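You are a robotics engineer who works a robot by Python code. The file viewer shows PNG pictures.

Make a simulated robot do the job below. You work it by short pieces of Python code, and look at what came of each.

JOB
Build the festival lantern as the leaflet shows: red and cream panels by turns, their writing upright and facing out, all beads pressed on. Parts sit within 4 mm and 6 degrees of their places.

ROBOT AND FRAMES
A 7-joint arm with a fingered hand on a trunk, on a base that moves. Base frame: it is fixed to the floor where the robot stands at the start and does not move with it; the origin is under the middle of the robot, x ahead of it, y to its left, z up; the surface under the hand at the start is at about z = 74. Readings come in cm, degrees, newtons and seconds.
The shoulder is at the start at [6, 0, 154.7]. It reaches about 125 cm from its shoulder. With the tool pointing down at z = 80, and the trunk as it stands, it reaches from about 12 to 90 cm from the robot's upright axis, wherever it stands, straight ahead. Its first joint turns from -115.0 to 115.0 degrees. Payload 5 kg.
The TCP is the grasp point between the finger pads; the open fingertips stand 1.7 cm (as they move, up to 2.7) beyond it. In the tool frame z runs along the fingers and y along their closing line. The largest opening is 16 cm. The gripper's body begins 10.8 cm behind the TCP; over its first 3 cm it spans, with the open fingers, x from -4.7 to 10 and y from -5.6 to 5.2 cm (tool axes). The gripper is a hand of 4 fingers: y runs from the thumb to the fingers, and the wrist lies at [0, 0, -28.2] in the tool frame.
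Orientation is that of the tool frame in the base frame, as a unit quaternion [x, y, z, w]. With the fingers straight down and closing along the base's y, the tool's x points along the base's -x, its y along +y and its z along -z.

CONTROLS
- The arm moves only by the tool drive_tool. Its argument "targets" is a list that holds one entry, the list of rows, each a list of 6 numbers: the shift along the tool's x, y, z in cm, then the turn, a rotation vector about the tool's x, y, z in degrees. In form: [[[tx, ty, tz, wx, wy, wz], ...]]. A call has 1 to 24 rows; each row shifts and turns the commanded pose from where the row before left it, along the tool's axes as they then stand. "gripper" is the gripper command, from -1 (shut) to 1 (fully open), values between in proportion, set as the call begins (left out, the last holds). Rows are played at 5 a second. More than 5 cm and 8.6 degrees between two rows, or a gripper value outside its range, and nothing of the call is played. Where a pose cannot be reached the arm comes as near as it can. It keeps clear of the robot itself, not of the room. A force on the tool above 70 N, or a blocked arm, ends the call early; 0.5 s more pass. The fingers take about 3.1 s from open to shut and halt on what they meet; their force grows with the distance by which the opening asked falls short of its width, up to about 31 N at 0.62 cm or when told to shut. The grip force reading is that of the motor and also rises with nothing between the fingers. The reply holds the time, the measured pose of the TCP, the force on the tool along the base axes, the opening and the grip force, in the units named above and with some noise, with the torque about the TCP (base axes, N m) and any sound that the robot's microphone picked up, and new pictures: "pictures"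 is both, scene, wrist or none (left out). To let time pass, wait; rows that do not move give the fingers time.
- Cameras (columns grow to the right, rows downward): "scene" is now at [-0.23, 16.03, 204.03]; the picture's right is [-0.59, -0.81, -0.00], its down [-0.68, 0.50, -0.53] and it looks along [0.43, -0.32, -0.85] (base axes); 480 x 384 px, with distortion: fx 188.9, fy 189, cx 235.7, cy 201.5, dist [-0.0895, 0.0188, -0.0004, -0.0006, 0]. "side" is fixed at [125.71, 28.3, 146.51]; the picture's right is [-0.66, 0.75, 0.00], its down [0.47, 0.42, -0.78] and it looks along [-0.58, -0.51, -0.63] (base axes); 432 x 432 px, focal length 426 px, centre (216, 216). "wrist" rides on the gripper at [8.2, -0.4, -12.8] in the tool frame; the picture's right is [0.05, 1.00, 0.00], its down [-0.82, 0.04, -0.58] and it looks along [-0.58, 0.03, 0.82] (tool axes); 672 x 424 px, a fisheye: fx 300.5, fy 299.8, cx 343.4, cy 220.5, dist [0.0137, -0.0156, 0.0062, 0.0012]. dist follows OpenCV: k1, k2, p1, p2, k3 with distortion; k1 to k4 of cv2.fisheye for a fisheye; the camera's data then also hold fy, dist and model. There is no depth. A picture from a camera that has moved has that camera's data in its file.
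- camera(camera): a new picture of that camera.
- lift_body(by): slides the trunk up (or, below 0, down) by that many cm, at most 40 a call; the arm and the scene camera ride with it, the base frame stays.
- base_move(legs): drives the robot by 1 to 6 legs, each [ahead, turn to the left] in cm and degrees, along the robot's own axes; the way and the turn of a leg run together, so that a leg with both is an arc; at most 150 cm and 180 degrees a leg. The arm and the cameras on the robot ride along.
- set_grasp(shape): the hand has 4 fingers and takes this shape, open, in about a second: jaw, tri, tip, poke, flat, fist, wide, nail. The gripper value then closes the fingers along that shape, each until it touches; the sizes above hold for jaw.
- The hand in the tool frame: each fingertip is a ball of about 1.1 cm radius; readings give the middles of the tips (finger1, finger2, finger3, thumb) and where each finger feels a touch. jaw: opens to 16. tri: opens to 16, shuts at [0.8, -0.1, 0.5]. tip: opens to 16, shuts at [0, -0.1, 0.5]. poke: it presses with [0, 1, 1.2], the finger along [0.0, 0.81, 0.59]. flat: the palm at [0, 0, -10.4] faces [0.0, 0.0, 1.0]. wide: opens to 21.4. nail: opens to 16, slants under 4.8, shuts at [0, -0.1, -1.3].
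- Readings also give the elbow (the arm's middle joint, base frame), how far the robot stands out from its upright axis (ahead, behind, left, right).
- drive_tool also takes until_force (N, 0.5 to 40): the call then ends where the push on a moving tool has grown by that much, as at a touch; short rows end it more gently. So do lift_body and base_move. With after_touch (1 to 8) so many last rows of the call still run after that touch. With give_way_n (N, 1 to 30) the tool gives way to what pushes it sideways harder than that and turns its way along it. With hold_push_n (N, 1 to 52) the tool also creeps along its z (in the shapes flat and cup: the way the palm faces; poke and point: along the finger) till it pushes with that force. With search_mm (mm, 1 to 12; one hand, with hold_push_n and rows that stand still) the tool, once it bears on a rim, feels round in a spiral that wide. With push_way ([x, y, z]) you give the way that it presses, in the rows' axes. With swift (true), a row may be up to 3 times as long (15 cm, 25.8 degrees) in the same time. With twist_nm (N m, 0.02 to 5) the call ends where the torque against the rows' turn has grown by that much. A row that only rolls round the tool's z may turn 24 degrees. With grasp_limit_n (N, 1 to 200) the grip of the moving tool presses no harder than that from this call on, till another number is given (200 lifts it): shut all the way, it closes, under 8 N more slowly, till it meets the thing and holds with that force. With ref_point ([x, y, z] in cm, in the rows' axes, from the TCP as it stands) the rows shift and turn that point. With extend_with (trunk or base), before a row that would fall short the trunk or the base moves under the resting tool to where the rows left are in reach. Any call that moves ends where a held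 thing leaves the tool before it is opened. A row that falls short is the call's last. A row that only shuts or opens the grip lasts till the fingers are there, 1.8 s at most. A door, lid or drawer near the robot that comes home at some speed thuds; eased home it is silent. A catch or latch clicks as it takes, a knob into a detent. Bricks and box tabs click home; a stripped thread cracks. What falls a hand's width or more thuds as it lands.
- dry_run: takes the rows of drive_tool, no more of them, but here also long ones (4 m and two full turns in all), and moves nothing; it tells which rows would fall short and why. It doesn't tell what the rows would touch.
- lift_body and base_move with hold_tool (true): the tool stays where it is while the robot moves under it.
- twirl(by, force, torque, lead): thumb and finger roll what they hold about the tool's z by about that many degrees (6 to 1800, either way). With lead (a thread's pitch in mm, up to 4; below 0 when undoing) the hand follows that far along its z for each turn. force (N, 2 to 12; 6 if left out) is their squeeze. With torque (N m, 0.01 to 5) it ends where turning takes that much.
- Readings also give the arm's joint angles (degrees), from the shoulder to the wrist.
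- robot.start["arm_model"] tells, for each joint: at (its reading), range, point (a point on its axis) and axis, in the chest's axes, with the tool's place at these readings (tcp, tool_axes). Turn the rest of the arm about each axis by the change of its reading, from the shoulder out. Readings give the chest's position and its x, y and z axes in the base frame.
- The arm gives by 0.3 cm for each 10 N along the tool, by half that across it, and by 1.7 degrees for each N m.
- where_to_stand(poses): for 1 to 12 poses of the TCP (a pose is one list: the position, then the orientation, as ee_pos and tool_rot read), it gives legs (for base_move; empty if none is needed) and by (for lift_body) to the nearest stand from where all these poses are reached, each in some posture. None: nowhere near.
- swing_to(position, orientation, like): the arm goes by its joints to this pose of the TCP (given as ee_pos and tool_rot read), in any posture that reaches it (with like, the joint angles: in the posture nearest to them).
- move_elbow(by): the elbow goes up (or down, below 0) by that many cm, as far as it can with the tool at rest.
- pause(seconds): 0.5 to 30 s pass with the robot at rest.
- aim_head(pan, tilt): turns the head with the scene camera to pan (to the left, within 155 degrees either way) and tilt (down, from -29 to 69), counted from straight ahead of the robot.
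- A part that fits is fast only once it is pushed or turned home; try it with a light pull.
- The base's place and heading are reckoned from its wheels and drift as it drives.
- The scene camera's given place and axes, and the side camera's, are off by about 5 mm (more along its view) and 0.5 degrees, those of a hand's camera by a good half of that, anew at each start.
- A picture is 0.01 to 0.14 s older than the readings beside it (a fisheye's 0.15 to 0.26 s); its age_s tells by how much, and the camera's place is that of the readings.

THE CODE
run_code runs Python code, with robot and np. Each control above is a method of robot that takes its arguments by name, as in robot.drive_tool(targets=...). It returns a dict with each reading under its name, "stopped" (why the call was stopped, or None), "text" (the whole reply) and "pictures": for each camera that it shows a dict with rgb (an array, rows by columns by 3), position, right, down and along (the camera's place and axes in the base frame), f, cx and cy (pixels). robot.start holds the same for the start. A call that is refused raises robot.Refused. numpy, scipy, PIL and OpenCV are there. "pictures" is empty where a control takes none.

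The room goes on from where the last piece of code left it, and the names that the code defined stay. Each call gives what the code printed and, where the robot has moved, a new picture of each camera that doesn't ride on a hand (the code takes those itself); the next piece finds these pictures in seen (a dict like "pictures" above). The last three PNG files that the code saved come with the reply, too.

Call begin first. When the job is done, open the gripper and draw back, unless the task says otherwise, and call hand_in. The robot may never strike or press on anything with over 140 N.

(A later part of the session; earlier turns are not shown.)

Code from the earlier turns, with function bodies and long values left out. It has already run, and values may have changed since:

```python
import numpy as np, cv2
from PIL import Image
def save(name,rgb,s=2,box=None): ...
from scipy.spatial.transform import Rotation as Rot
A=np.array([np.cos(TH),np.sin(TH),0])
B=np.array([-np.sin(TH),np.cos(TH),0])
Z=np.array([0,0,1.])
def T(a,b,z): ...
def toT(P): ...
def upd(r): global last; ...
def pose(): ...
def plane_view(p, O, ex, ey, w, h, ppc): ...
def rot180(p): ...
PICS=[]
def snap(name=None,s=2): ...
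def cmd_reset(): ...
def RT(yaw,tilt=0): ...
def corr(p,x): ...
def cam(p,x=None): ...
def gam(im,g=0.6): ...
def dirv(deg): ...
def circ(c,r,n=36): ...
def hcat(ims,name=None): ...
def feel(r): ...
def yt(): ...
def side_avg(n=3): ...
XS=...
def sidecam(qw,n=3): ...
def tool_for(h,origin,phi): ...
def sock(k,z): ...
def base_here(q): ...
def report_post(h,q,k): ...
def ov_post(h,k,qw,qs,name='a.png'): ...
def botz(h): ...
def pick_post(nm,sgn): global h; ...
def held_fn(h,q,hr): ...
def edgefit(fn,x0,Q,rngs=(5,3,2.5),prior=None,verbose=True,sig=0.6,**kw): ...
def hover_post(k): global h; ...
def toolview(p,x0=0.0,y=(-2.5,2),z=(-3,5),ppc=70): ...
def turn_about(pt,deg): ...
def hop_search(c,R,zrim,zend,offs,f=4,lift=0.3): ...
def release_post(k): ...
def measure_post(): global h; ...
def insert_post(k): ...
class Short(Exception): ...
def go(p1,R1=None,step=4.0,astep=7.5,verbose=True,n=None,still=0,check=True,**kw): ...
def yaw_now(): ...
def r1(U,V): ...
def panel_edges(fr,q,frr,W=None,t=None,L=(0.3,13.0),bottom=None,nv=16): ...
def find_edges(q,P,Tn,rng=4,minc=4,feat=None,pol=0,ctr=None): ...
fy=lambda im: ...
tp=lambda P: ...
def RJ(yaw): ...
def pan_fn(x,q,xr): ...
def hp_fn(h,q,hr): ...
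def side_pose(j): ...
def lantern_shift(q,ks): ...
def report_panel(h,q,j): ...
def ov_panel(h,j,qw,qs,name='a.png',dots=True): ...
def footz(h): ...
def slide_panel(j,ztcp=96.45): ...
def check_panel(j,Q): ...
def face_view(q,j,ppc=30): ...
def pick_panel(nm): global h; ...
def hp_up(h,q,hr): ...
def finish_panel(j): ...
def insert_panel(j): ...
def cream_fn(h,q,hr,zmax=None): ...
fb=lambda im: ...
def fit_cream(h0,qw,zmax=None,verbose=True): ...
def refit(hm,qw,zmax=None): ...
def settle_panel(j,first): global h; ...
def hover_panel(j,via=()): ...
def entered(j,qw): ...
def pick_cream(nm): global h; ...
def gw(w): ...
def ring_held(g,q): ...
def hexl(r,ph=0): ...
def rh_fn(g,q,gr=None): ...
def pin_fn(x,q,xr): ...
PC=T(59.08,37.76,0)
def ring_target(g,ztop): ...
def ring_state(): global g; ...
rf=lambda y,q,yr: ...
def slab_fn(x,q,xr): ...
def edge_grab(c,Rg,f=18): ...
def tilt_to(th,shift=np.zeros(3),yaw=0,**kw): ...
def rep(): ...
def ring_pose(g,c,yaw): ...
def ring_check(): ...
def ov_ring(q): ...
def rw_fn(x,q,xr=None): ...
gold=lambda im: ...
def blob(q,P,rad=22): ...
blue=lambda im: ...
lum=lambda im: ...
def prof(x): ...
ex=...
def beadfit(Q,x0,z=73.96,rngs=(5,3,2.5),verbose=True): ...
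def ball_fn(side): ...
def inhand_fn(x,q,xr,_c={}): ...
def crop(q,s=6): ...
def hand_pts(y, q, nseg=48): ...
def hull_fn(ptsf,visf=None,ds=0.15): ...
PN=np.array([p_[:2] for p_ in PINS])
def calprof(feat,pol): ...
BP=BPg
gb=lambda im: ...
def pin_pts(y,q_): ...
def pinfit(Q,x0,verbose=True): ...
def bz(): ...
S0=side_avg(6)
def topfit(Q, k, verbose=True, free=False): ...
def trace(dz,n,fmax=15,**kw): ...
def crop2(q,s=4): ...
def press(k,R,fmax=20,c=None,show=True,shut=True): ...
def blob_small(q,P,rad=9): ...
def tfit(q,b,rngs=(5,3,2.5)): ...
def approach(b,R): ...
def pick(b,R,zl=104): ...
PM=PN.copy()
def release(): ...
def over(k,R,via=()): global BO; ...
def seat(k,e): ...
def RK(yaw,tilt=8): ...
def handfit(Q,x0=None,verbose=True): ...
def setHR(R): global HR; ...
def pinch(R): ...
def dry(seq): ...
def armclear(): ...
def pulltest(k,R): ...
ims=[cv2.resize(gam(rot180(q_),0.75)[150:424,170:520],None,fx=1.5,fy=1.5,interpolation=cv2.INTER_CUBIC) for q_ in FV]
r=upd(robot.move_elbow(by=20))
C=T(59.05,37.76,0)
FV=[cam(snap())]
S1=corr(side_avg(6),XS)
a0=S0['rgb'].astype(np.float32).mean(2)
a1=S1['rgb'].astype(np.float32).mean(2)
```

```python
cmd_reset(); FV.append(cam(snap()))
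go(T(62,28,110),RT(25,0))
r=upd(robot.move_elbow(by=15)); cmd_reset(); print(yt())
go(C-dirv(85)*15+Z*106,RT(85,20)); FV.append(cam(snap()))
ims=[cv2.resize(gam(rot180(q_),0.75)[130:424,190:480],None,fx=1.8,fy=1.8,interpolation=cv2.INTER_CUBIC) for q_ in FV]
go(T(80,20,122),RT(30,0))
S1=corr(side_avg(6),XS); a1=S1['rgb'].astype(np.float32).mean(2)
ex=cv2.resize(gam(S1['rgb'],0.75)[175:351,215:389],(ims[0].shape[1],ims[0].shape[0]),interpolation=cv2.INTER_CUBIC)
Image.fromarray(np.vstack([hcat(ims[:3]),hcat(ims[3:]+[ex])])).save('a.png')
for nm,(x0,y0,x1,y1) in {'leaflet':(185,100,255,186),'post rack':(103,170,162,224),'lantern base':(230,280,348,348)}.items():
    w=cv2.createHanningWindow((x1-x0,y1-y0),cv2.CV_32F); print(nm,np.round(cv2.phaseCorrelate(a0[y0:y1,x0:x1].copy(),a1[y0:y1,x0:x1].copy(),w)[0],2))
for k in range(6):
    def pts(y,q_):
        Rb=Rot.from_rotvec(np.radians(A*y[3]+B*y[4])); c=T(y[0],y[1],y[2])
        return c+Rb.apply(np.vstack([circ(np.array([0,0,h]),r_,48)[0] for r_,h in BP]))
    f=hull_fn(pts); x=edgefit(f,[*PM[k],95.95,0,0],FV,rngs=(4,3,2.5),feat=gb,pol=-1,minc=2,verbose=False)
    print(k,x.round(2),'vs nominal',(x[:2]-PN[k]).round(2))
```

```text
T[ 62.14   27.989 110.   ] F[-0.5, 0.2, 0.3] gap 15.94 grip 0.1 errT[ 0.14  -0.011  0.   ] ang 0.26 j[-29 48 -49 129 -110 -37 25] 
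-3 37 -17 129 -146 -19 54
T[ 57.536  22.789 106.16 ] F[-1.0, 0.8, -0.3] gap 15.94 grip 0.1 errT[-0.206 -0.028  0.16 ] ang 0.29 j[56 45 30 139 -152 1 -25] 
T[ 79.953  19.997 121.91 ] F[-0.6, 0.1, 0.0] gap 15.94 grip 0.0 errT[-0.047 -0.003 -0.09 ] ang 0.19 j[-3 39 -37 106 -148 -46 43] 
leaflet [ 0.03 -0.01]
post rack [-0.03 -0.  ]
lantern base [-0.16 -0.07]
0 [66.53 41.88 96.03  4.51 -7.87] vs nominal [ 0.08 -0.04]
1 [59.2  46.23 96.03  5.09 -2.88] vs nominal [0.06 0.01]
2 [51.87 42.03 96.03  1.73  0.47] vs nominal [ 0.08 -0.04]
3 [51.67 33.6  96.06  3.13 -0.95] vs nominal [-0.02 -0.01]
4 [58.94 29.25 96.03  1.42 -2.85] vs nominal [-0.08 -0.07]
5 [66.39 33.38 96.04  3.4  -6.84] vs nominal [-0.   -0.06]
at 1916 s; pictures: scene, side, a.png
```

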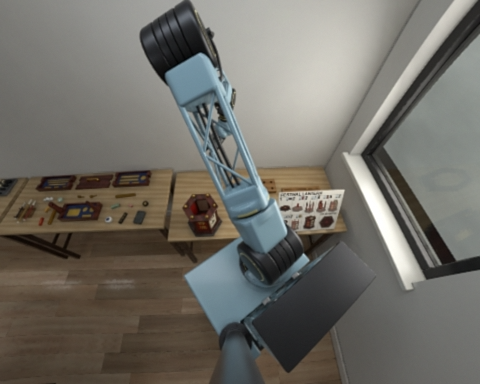

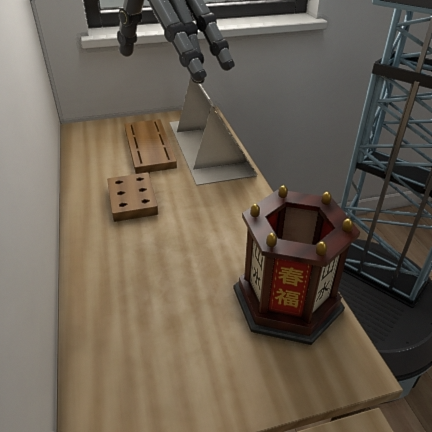

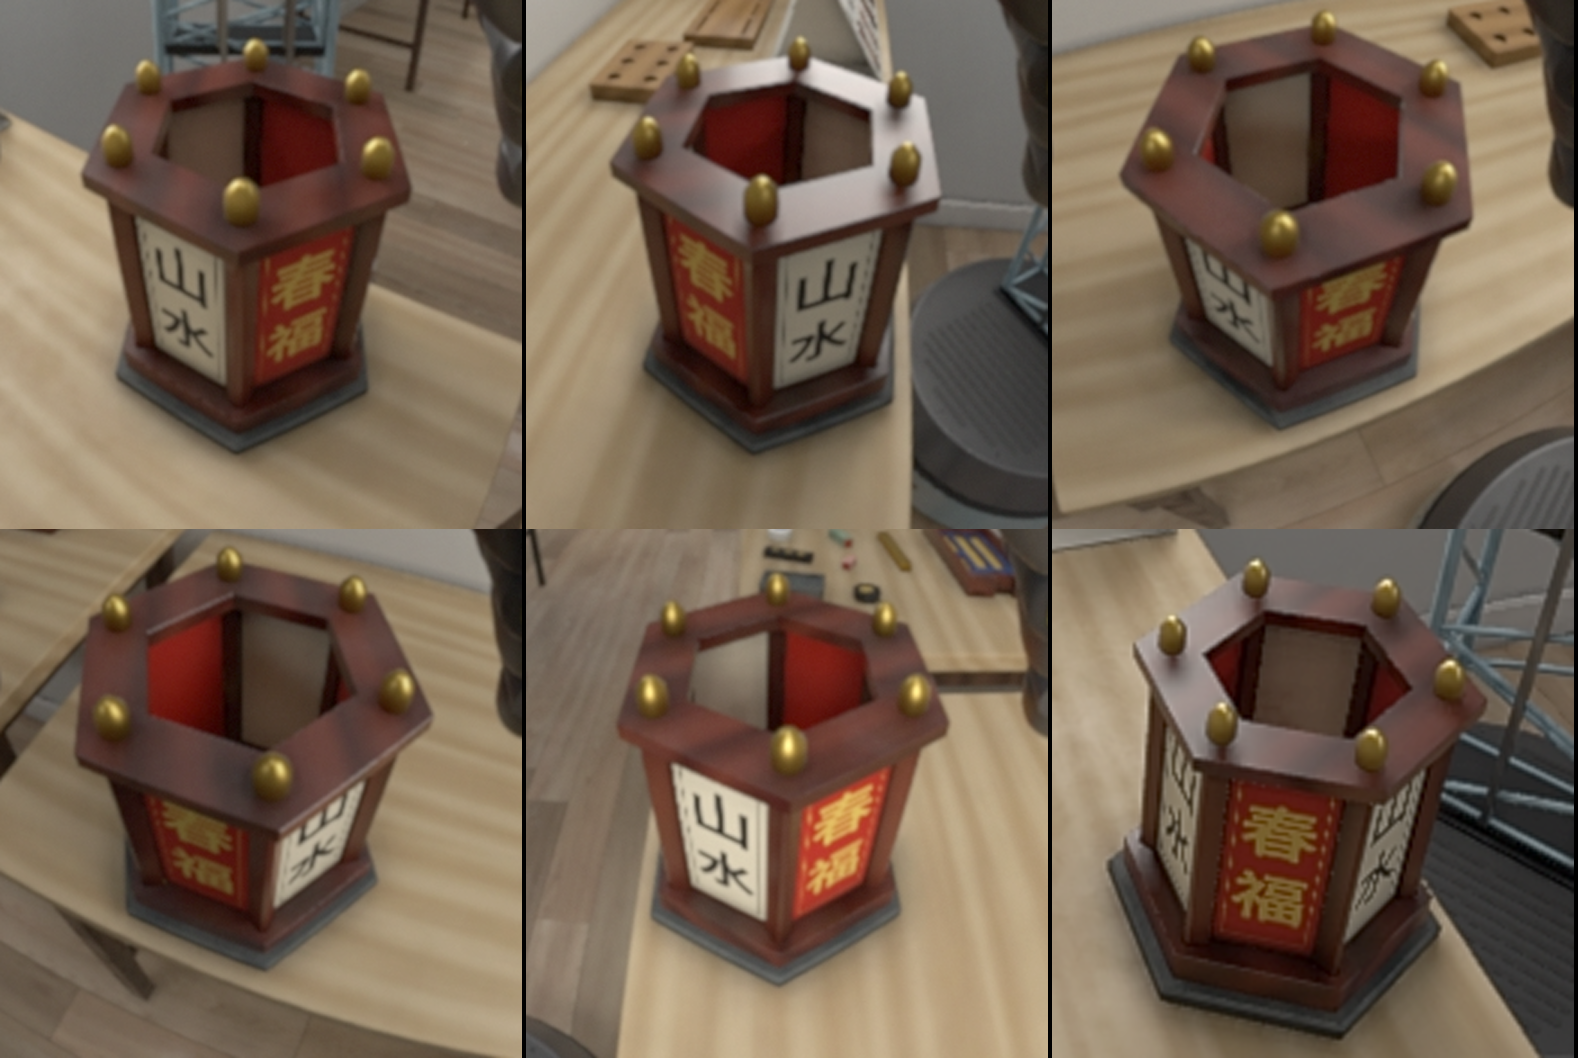

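```python
def pts(y,q_):
    Rb=Rot.from_rotvec(np.radians(A*y[3]+B*y[4])); c=T(y[0],y[1],y[2])
    return c+Rb.apply(np.vstack([circ(np.array([0,0,h]),r_+0.04,48)[0] for r_,h in BP]))
chrom=lambda im:100*(im[...,1]-im[...,2])/(im.sum(-1)+20)
for k in range(6):
    out=[]
    for kw in (dict(feat=chrom,pol=-1,minc=1),dict(feat=gold,pol=-1,minc=3),dict(minc=4)):
        f=hull_fn(pts); x=edgefit(f,[*PM[k],95.95,0,0],FV,rngs=(3,2.5,2.5),verbose=False,**kw); out.append(x[3:].round(1).tolist())
    print(k,out)
rows=[]
for q_ in FV:
    ims=[]
    for k in range(6):
        c=T(*PN[k],97.1); d=c-q_['position']; d/=np.linalg.norm(d); ex=np.cross(d,Z); ex/=np.linalg.norm(ex); ey=np.cross(d,ex)
        im=gam(plane_view(q_,c-ex*1.7-ey*1.7,ex,ey,3.4,3.4,60),0.75).copy(); im[::4,102]=(0,255,0); ims.append(im)
    rows.append(hcat(ims))
Image.fromarray(np.vstack(rows)).save('a.png')
```

```text
0 [[5.6, -8.9], [2.3, -4.6], [5.4, -7.2]]
1 [[8.2, -2.6], [8.6, -0.9], [6.1, -3.5]]
2 [[6.7, -2.7], [5.8, 0.5], [5.6, -5.1]]
3 [[1.4, -3.5], [3.8, -7.9], [4.5, 0.9]]
4 [[2.0, -2.8], [3.3, -4.3], [1.4, 2.6]]
5 [[1.2, -6.0], [4.2, -5.0], [2.5, 1.7]]
at 1916 s; pictures: a.png
```

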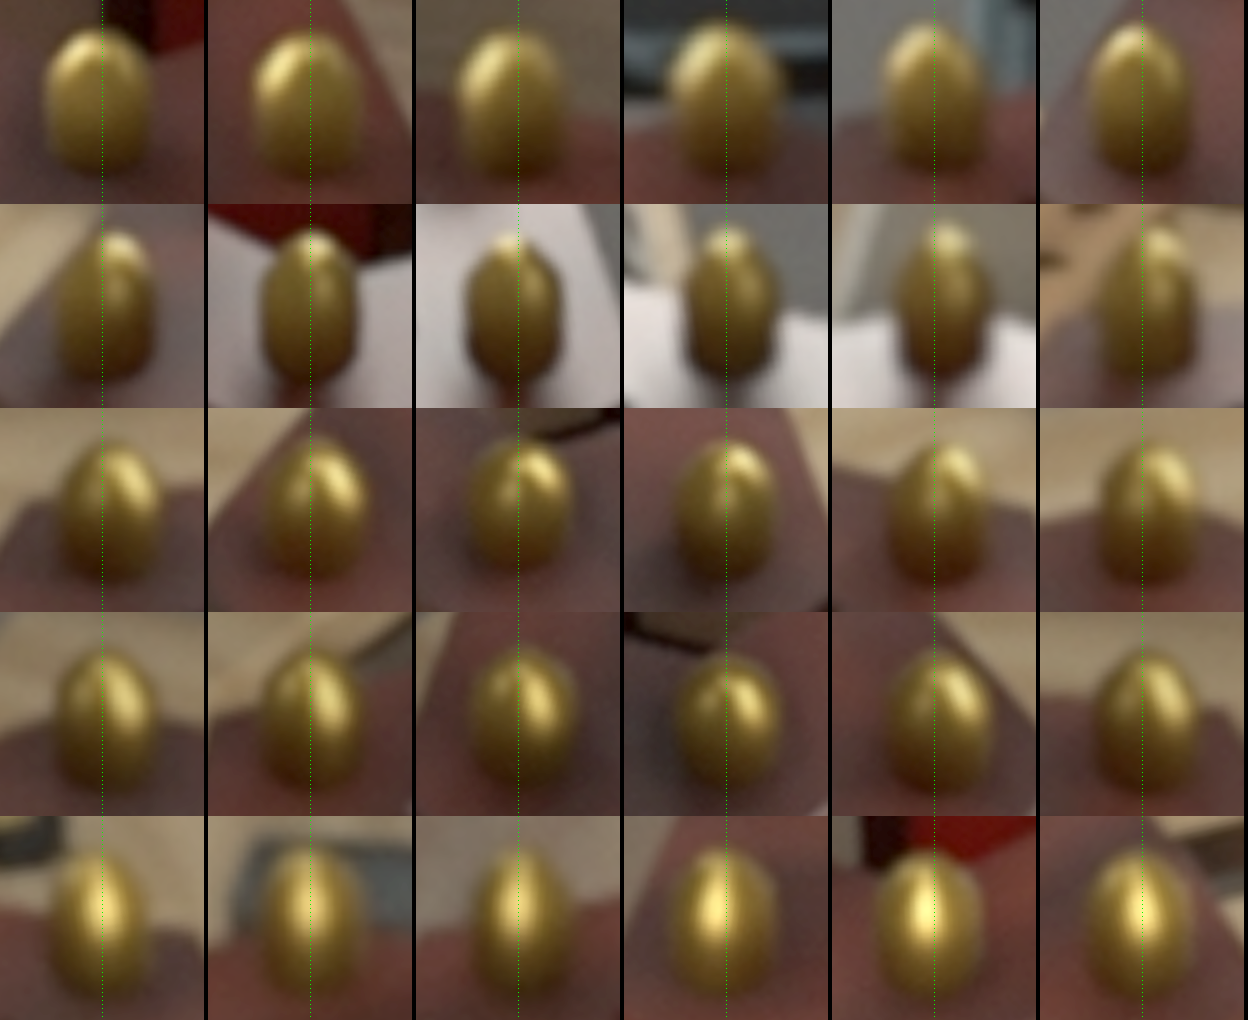

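```python
cl={}
for p_ in PICS[-60:]:
    t=toT(p_['ee'])
    for k in range(6):
        if np.hypot(*(t[:2]-PN[k]))<0.6 and 98.9<t[2]<99.6 and p_['gap']>2.3: cl[k]=p_
ims=[]
for k in sorted(cl):
    q_=cam(cl[k]); c=T(*PN[k],97.1); d=c-q_['position']; d/=np.linalg.norm(d); ex=np.cross(d,Z); ex/=np.linalg.norm(ex); ey=np.cross(d,ex); fw=np.cross(Z,ex)
    def pts(y,q__):
        Rb=Rot.from_rotvec(np.radians(fw*y[2])); return T(y[0],y[1],95.98)+Rb.apply(np.vstack([circ(np.array([0,0,h]),r_+0.04,48)[0] for r_,h in BP]))
    o=[edgefit(hull_fn(pts),[*PN[k],0],[q_],rngs=(4,3,2.5),verbose=False,**kw) for kw in (dict(feat=chrom,pol=-1,minc=1),dict(feat=gold,pol=-1,minc=3),dict(minc=4))]
    print(k,'side tilt',[round(x[2],1) for x in o]); c=T(o[0][0],o[0][1],97.1)
    im=gam(plane_view(q_,c-ex*1.5-ey*1.7,ex,ey,3.0,3.4,85),0.75).copy(); im[::4,127]=(0,255,0); im[::4,127-73]=(0,255,255); im[::4,127+73]=(0,255,255); ims.append(im)
hcat(ims,'a.png')
print(feel(upd(robot.pause(seconds=1))), toT(pose()[0]))
```

```text
0 side tilt [np.float64(-0.4), np.float64(0.1), np.float64(-3.4)]
1 side tilt [np.float64(1.0), np.float64(-1.0), np.float64(-3.2)]
2 side tilt [np.float64(-3.8), np.float64(0.3), np.float64(2.0)]
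3 side tilt [np.float64(4.9), np.float64(2.8), np.float64(2.3)]
4 side tilt [np.float64(-0.8), np.float64(-0.3), np.float64(-2.9)]
5 side tilt [np.float64(-5.2), np.float64(-1.4), np.float64(0.6)]
{'stopped': None, 'mean force': [0.25, -0.13, -0.17], 'finger_gap': 15.94, 'grip_force': 0.0, 'fingertips': [[2.95, 12.54, -1.5], [0.09, 8.96, 0.57], [-3.02, 12.52, -1.53], [0.01, -9.19, 0.43]]} [ 79.93   19.958 121.94 ]
at 1918 s; pictures: scene, side, a.png
```

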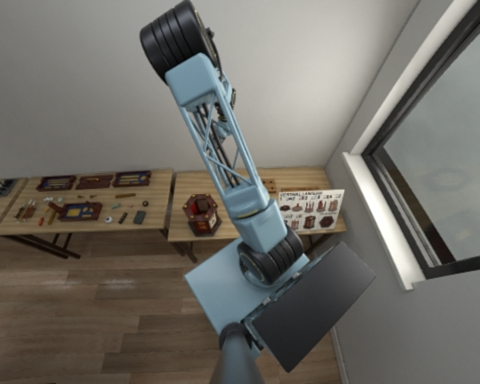

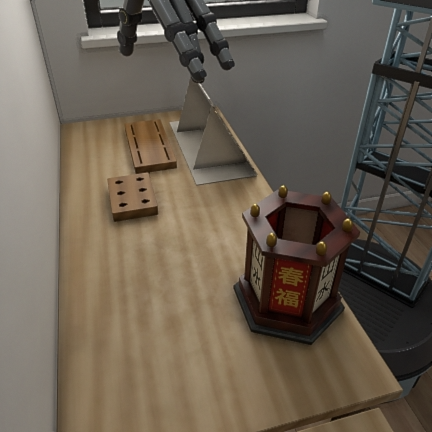

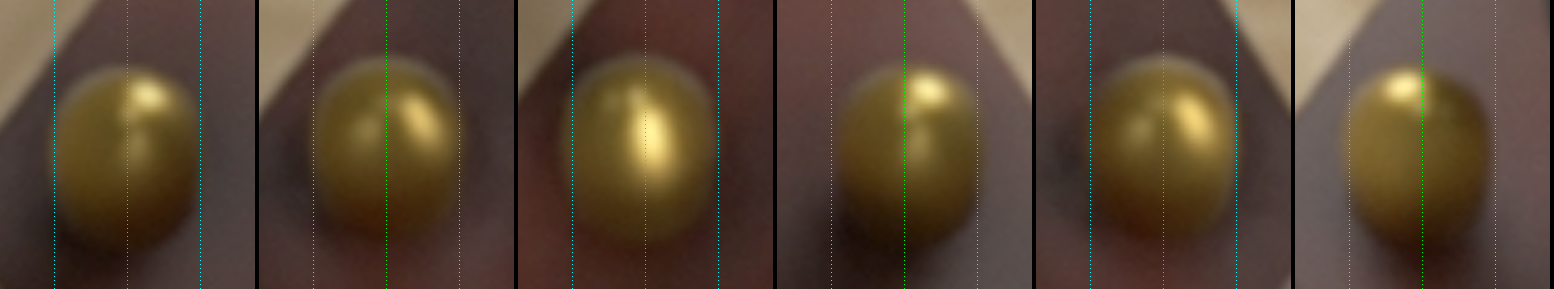

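Request:
hand_in()

```text
Handed in.
```

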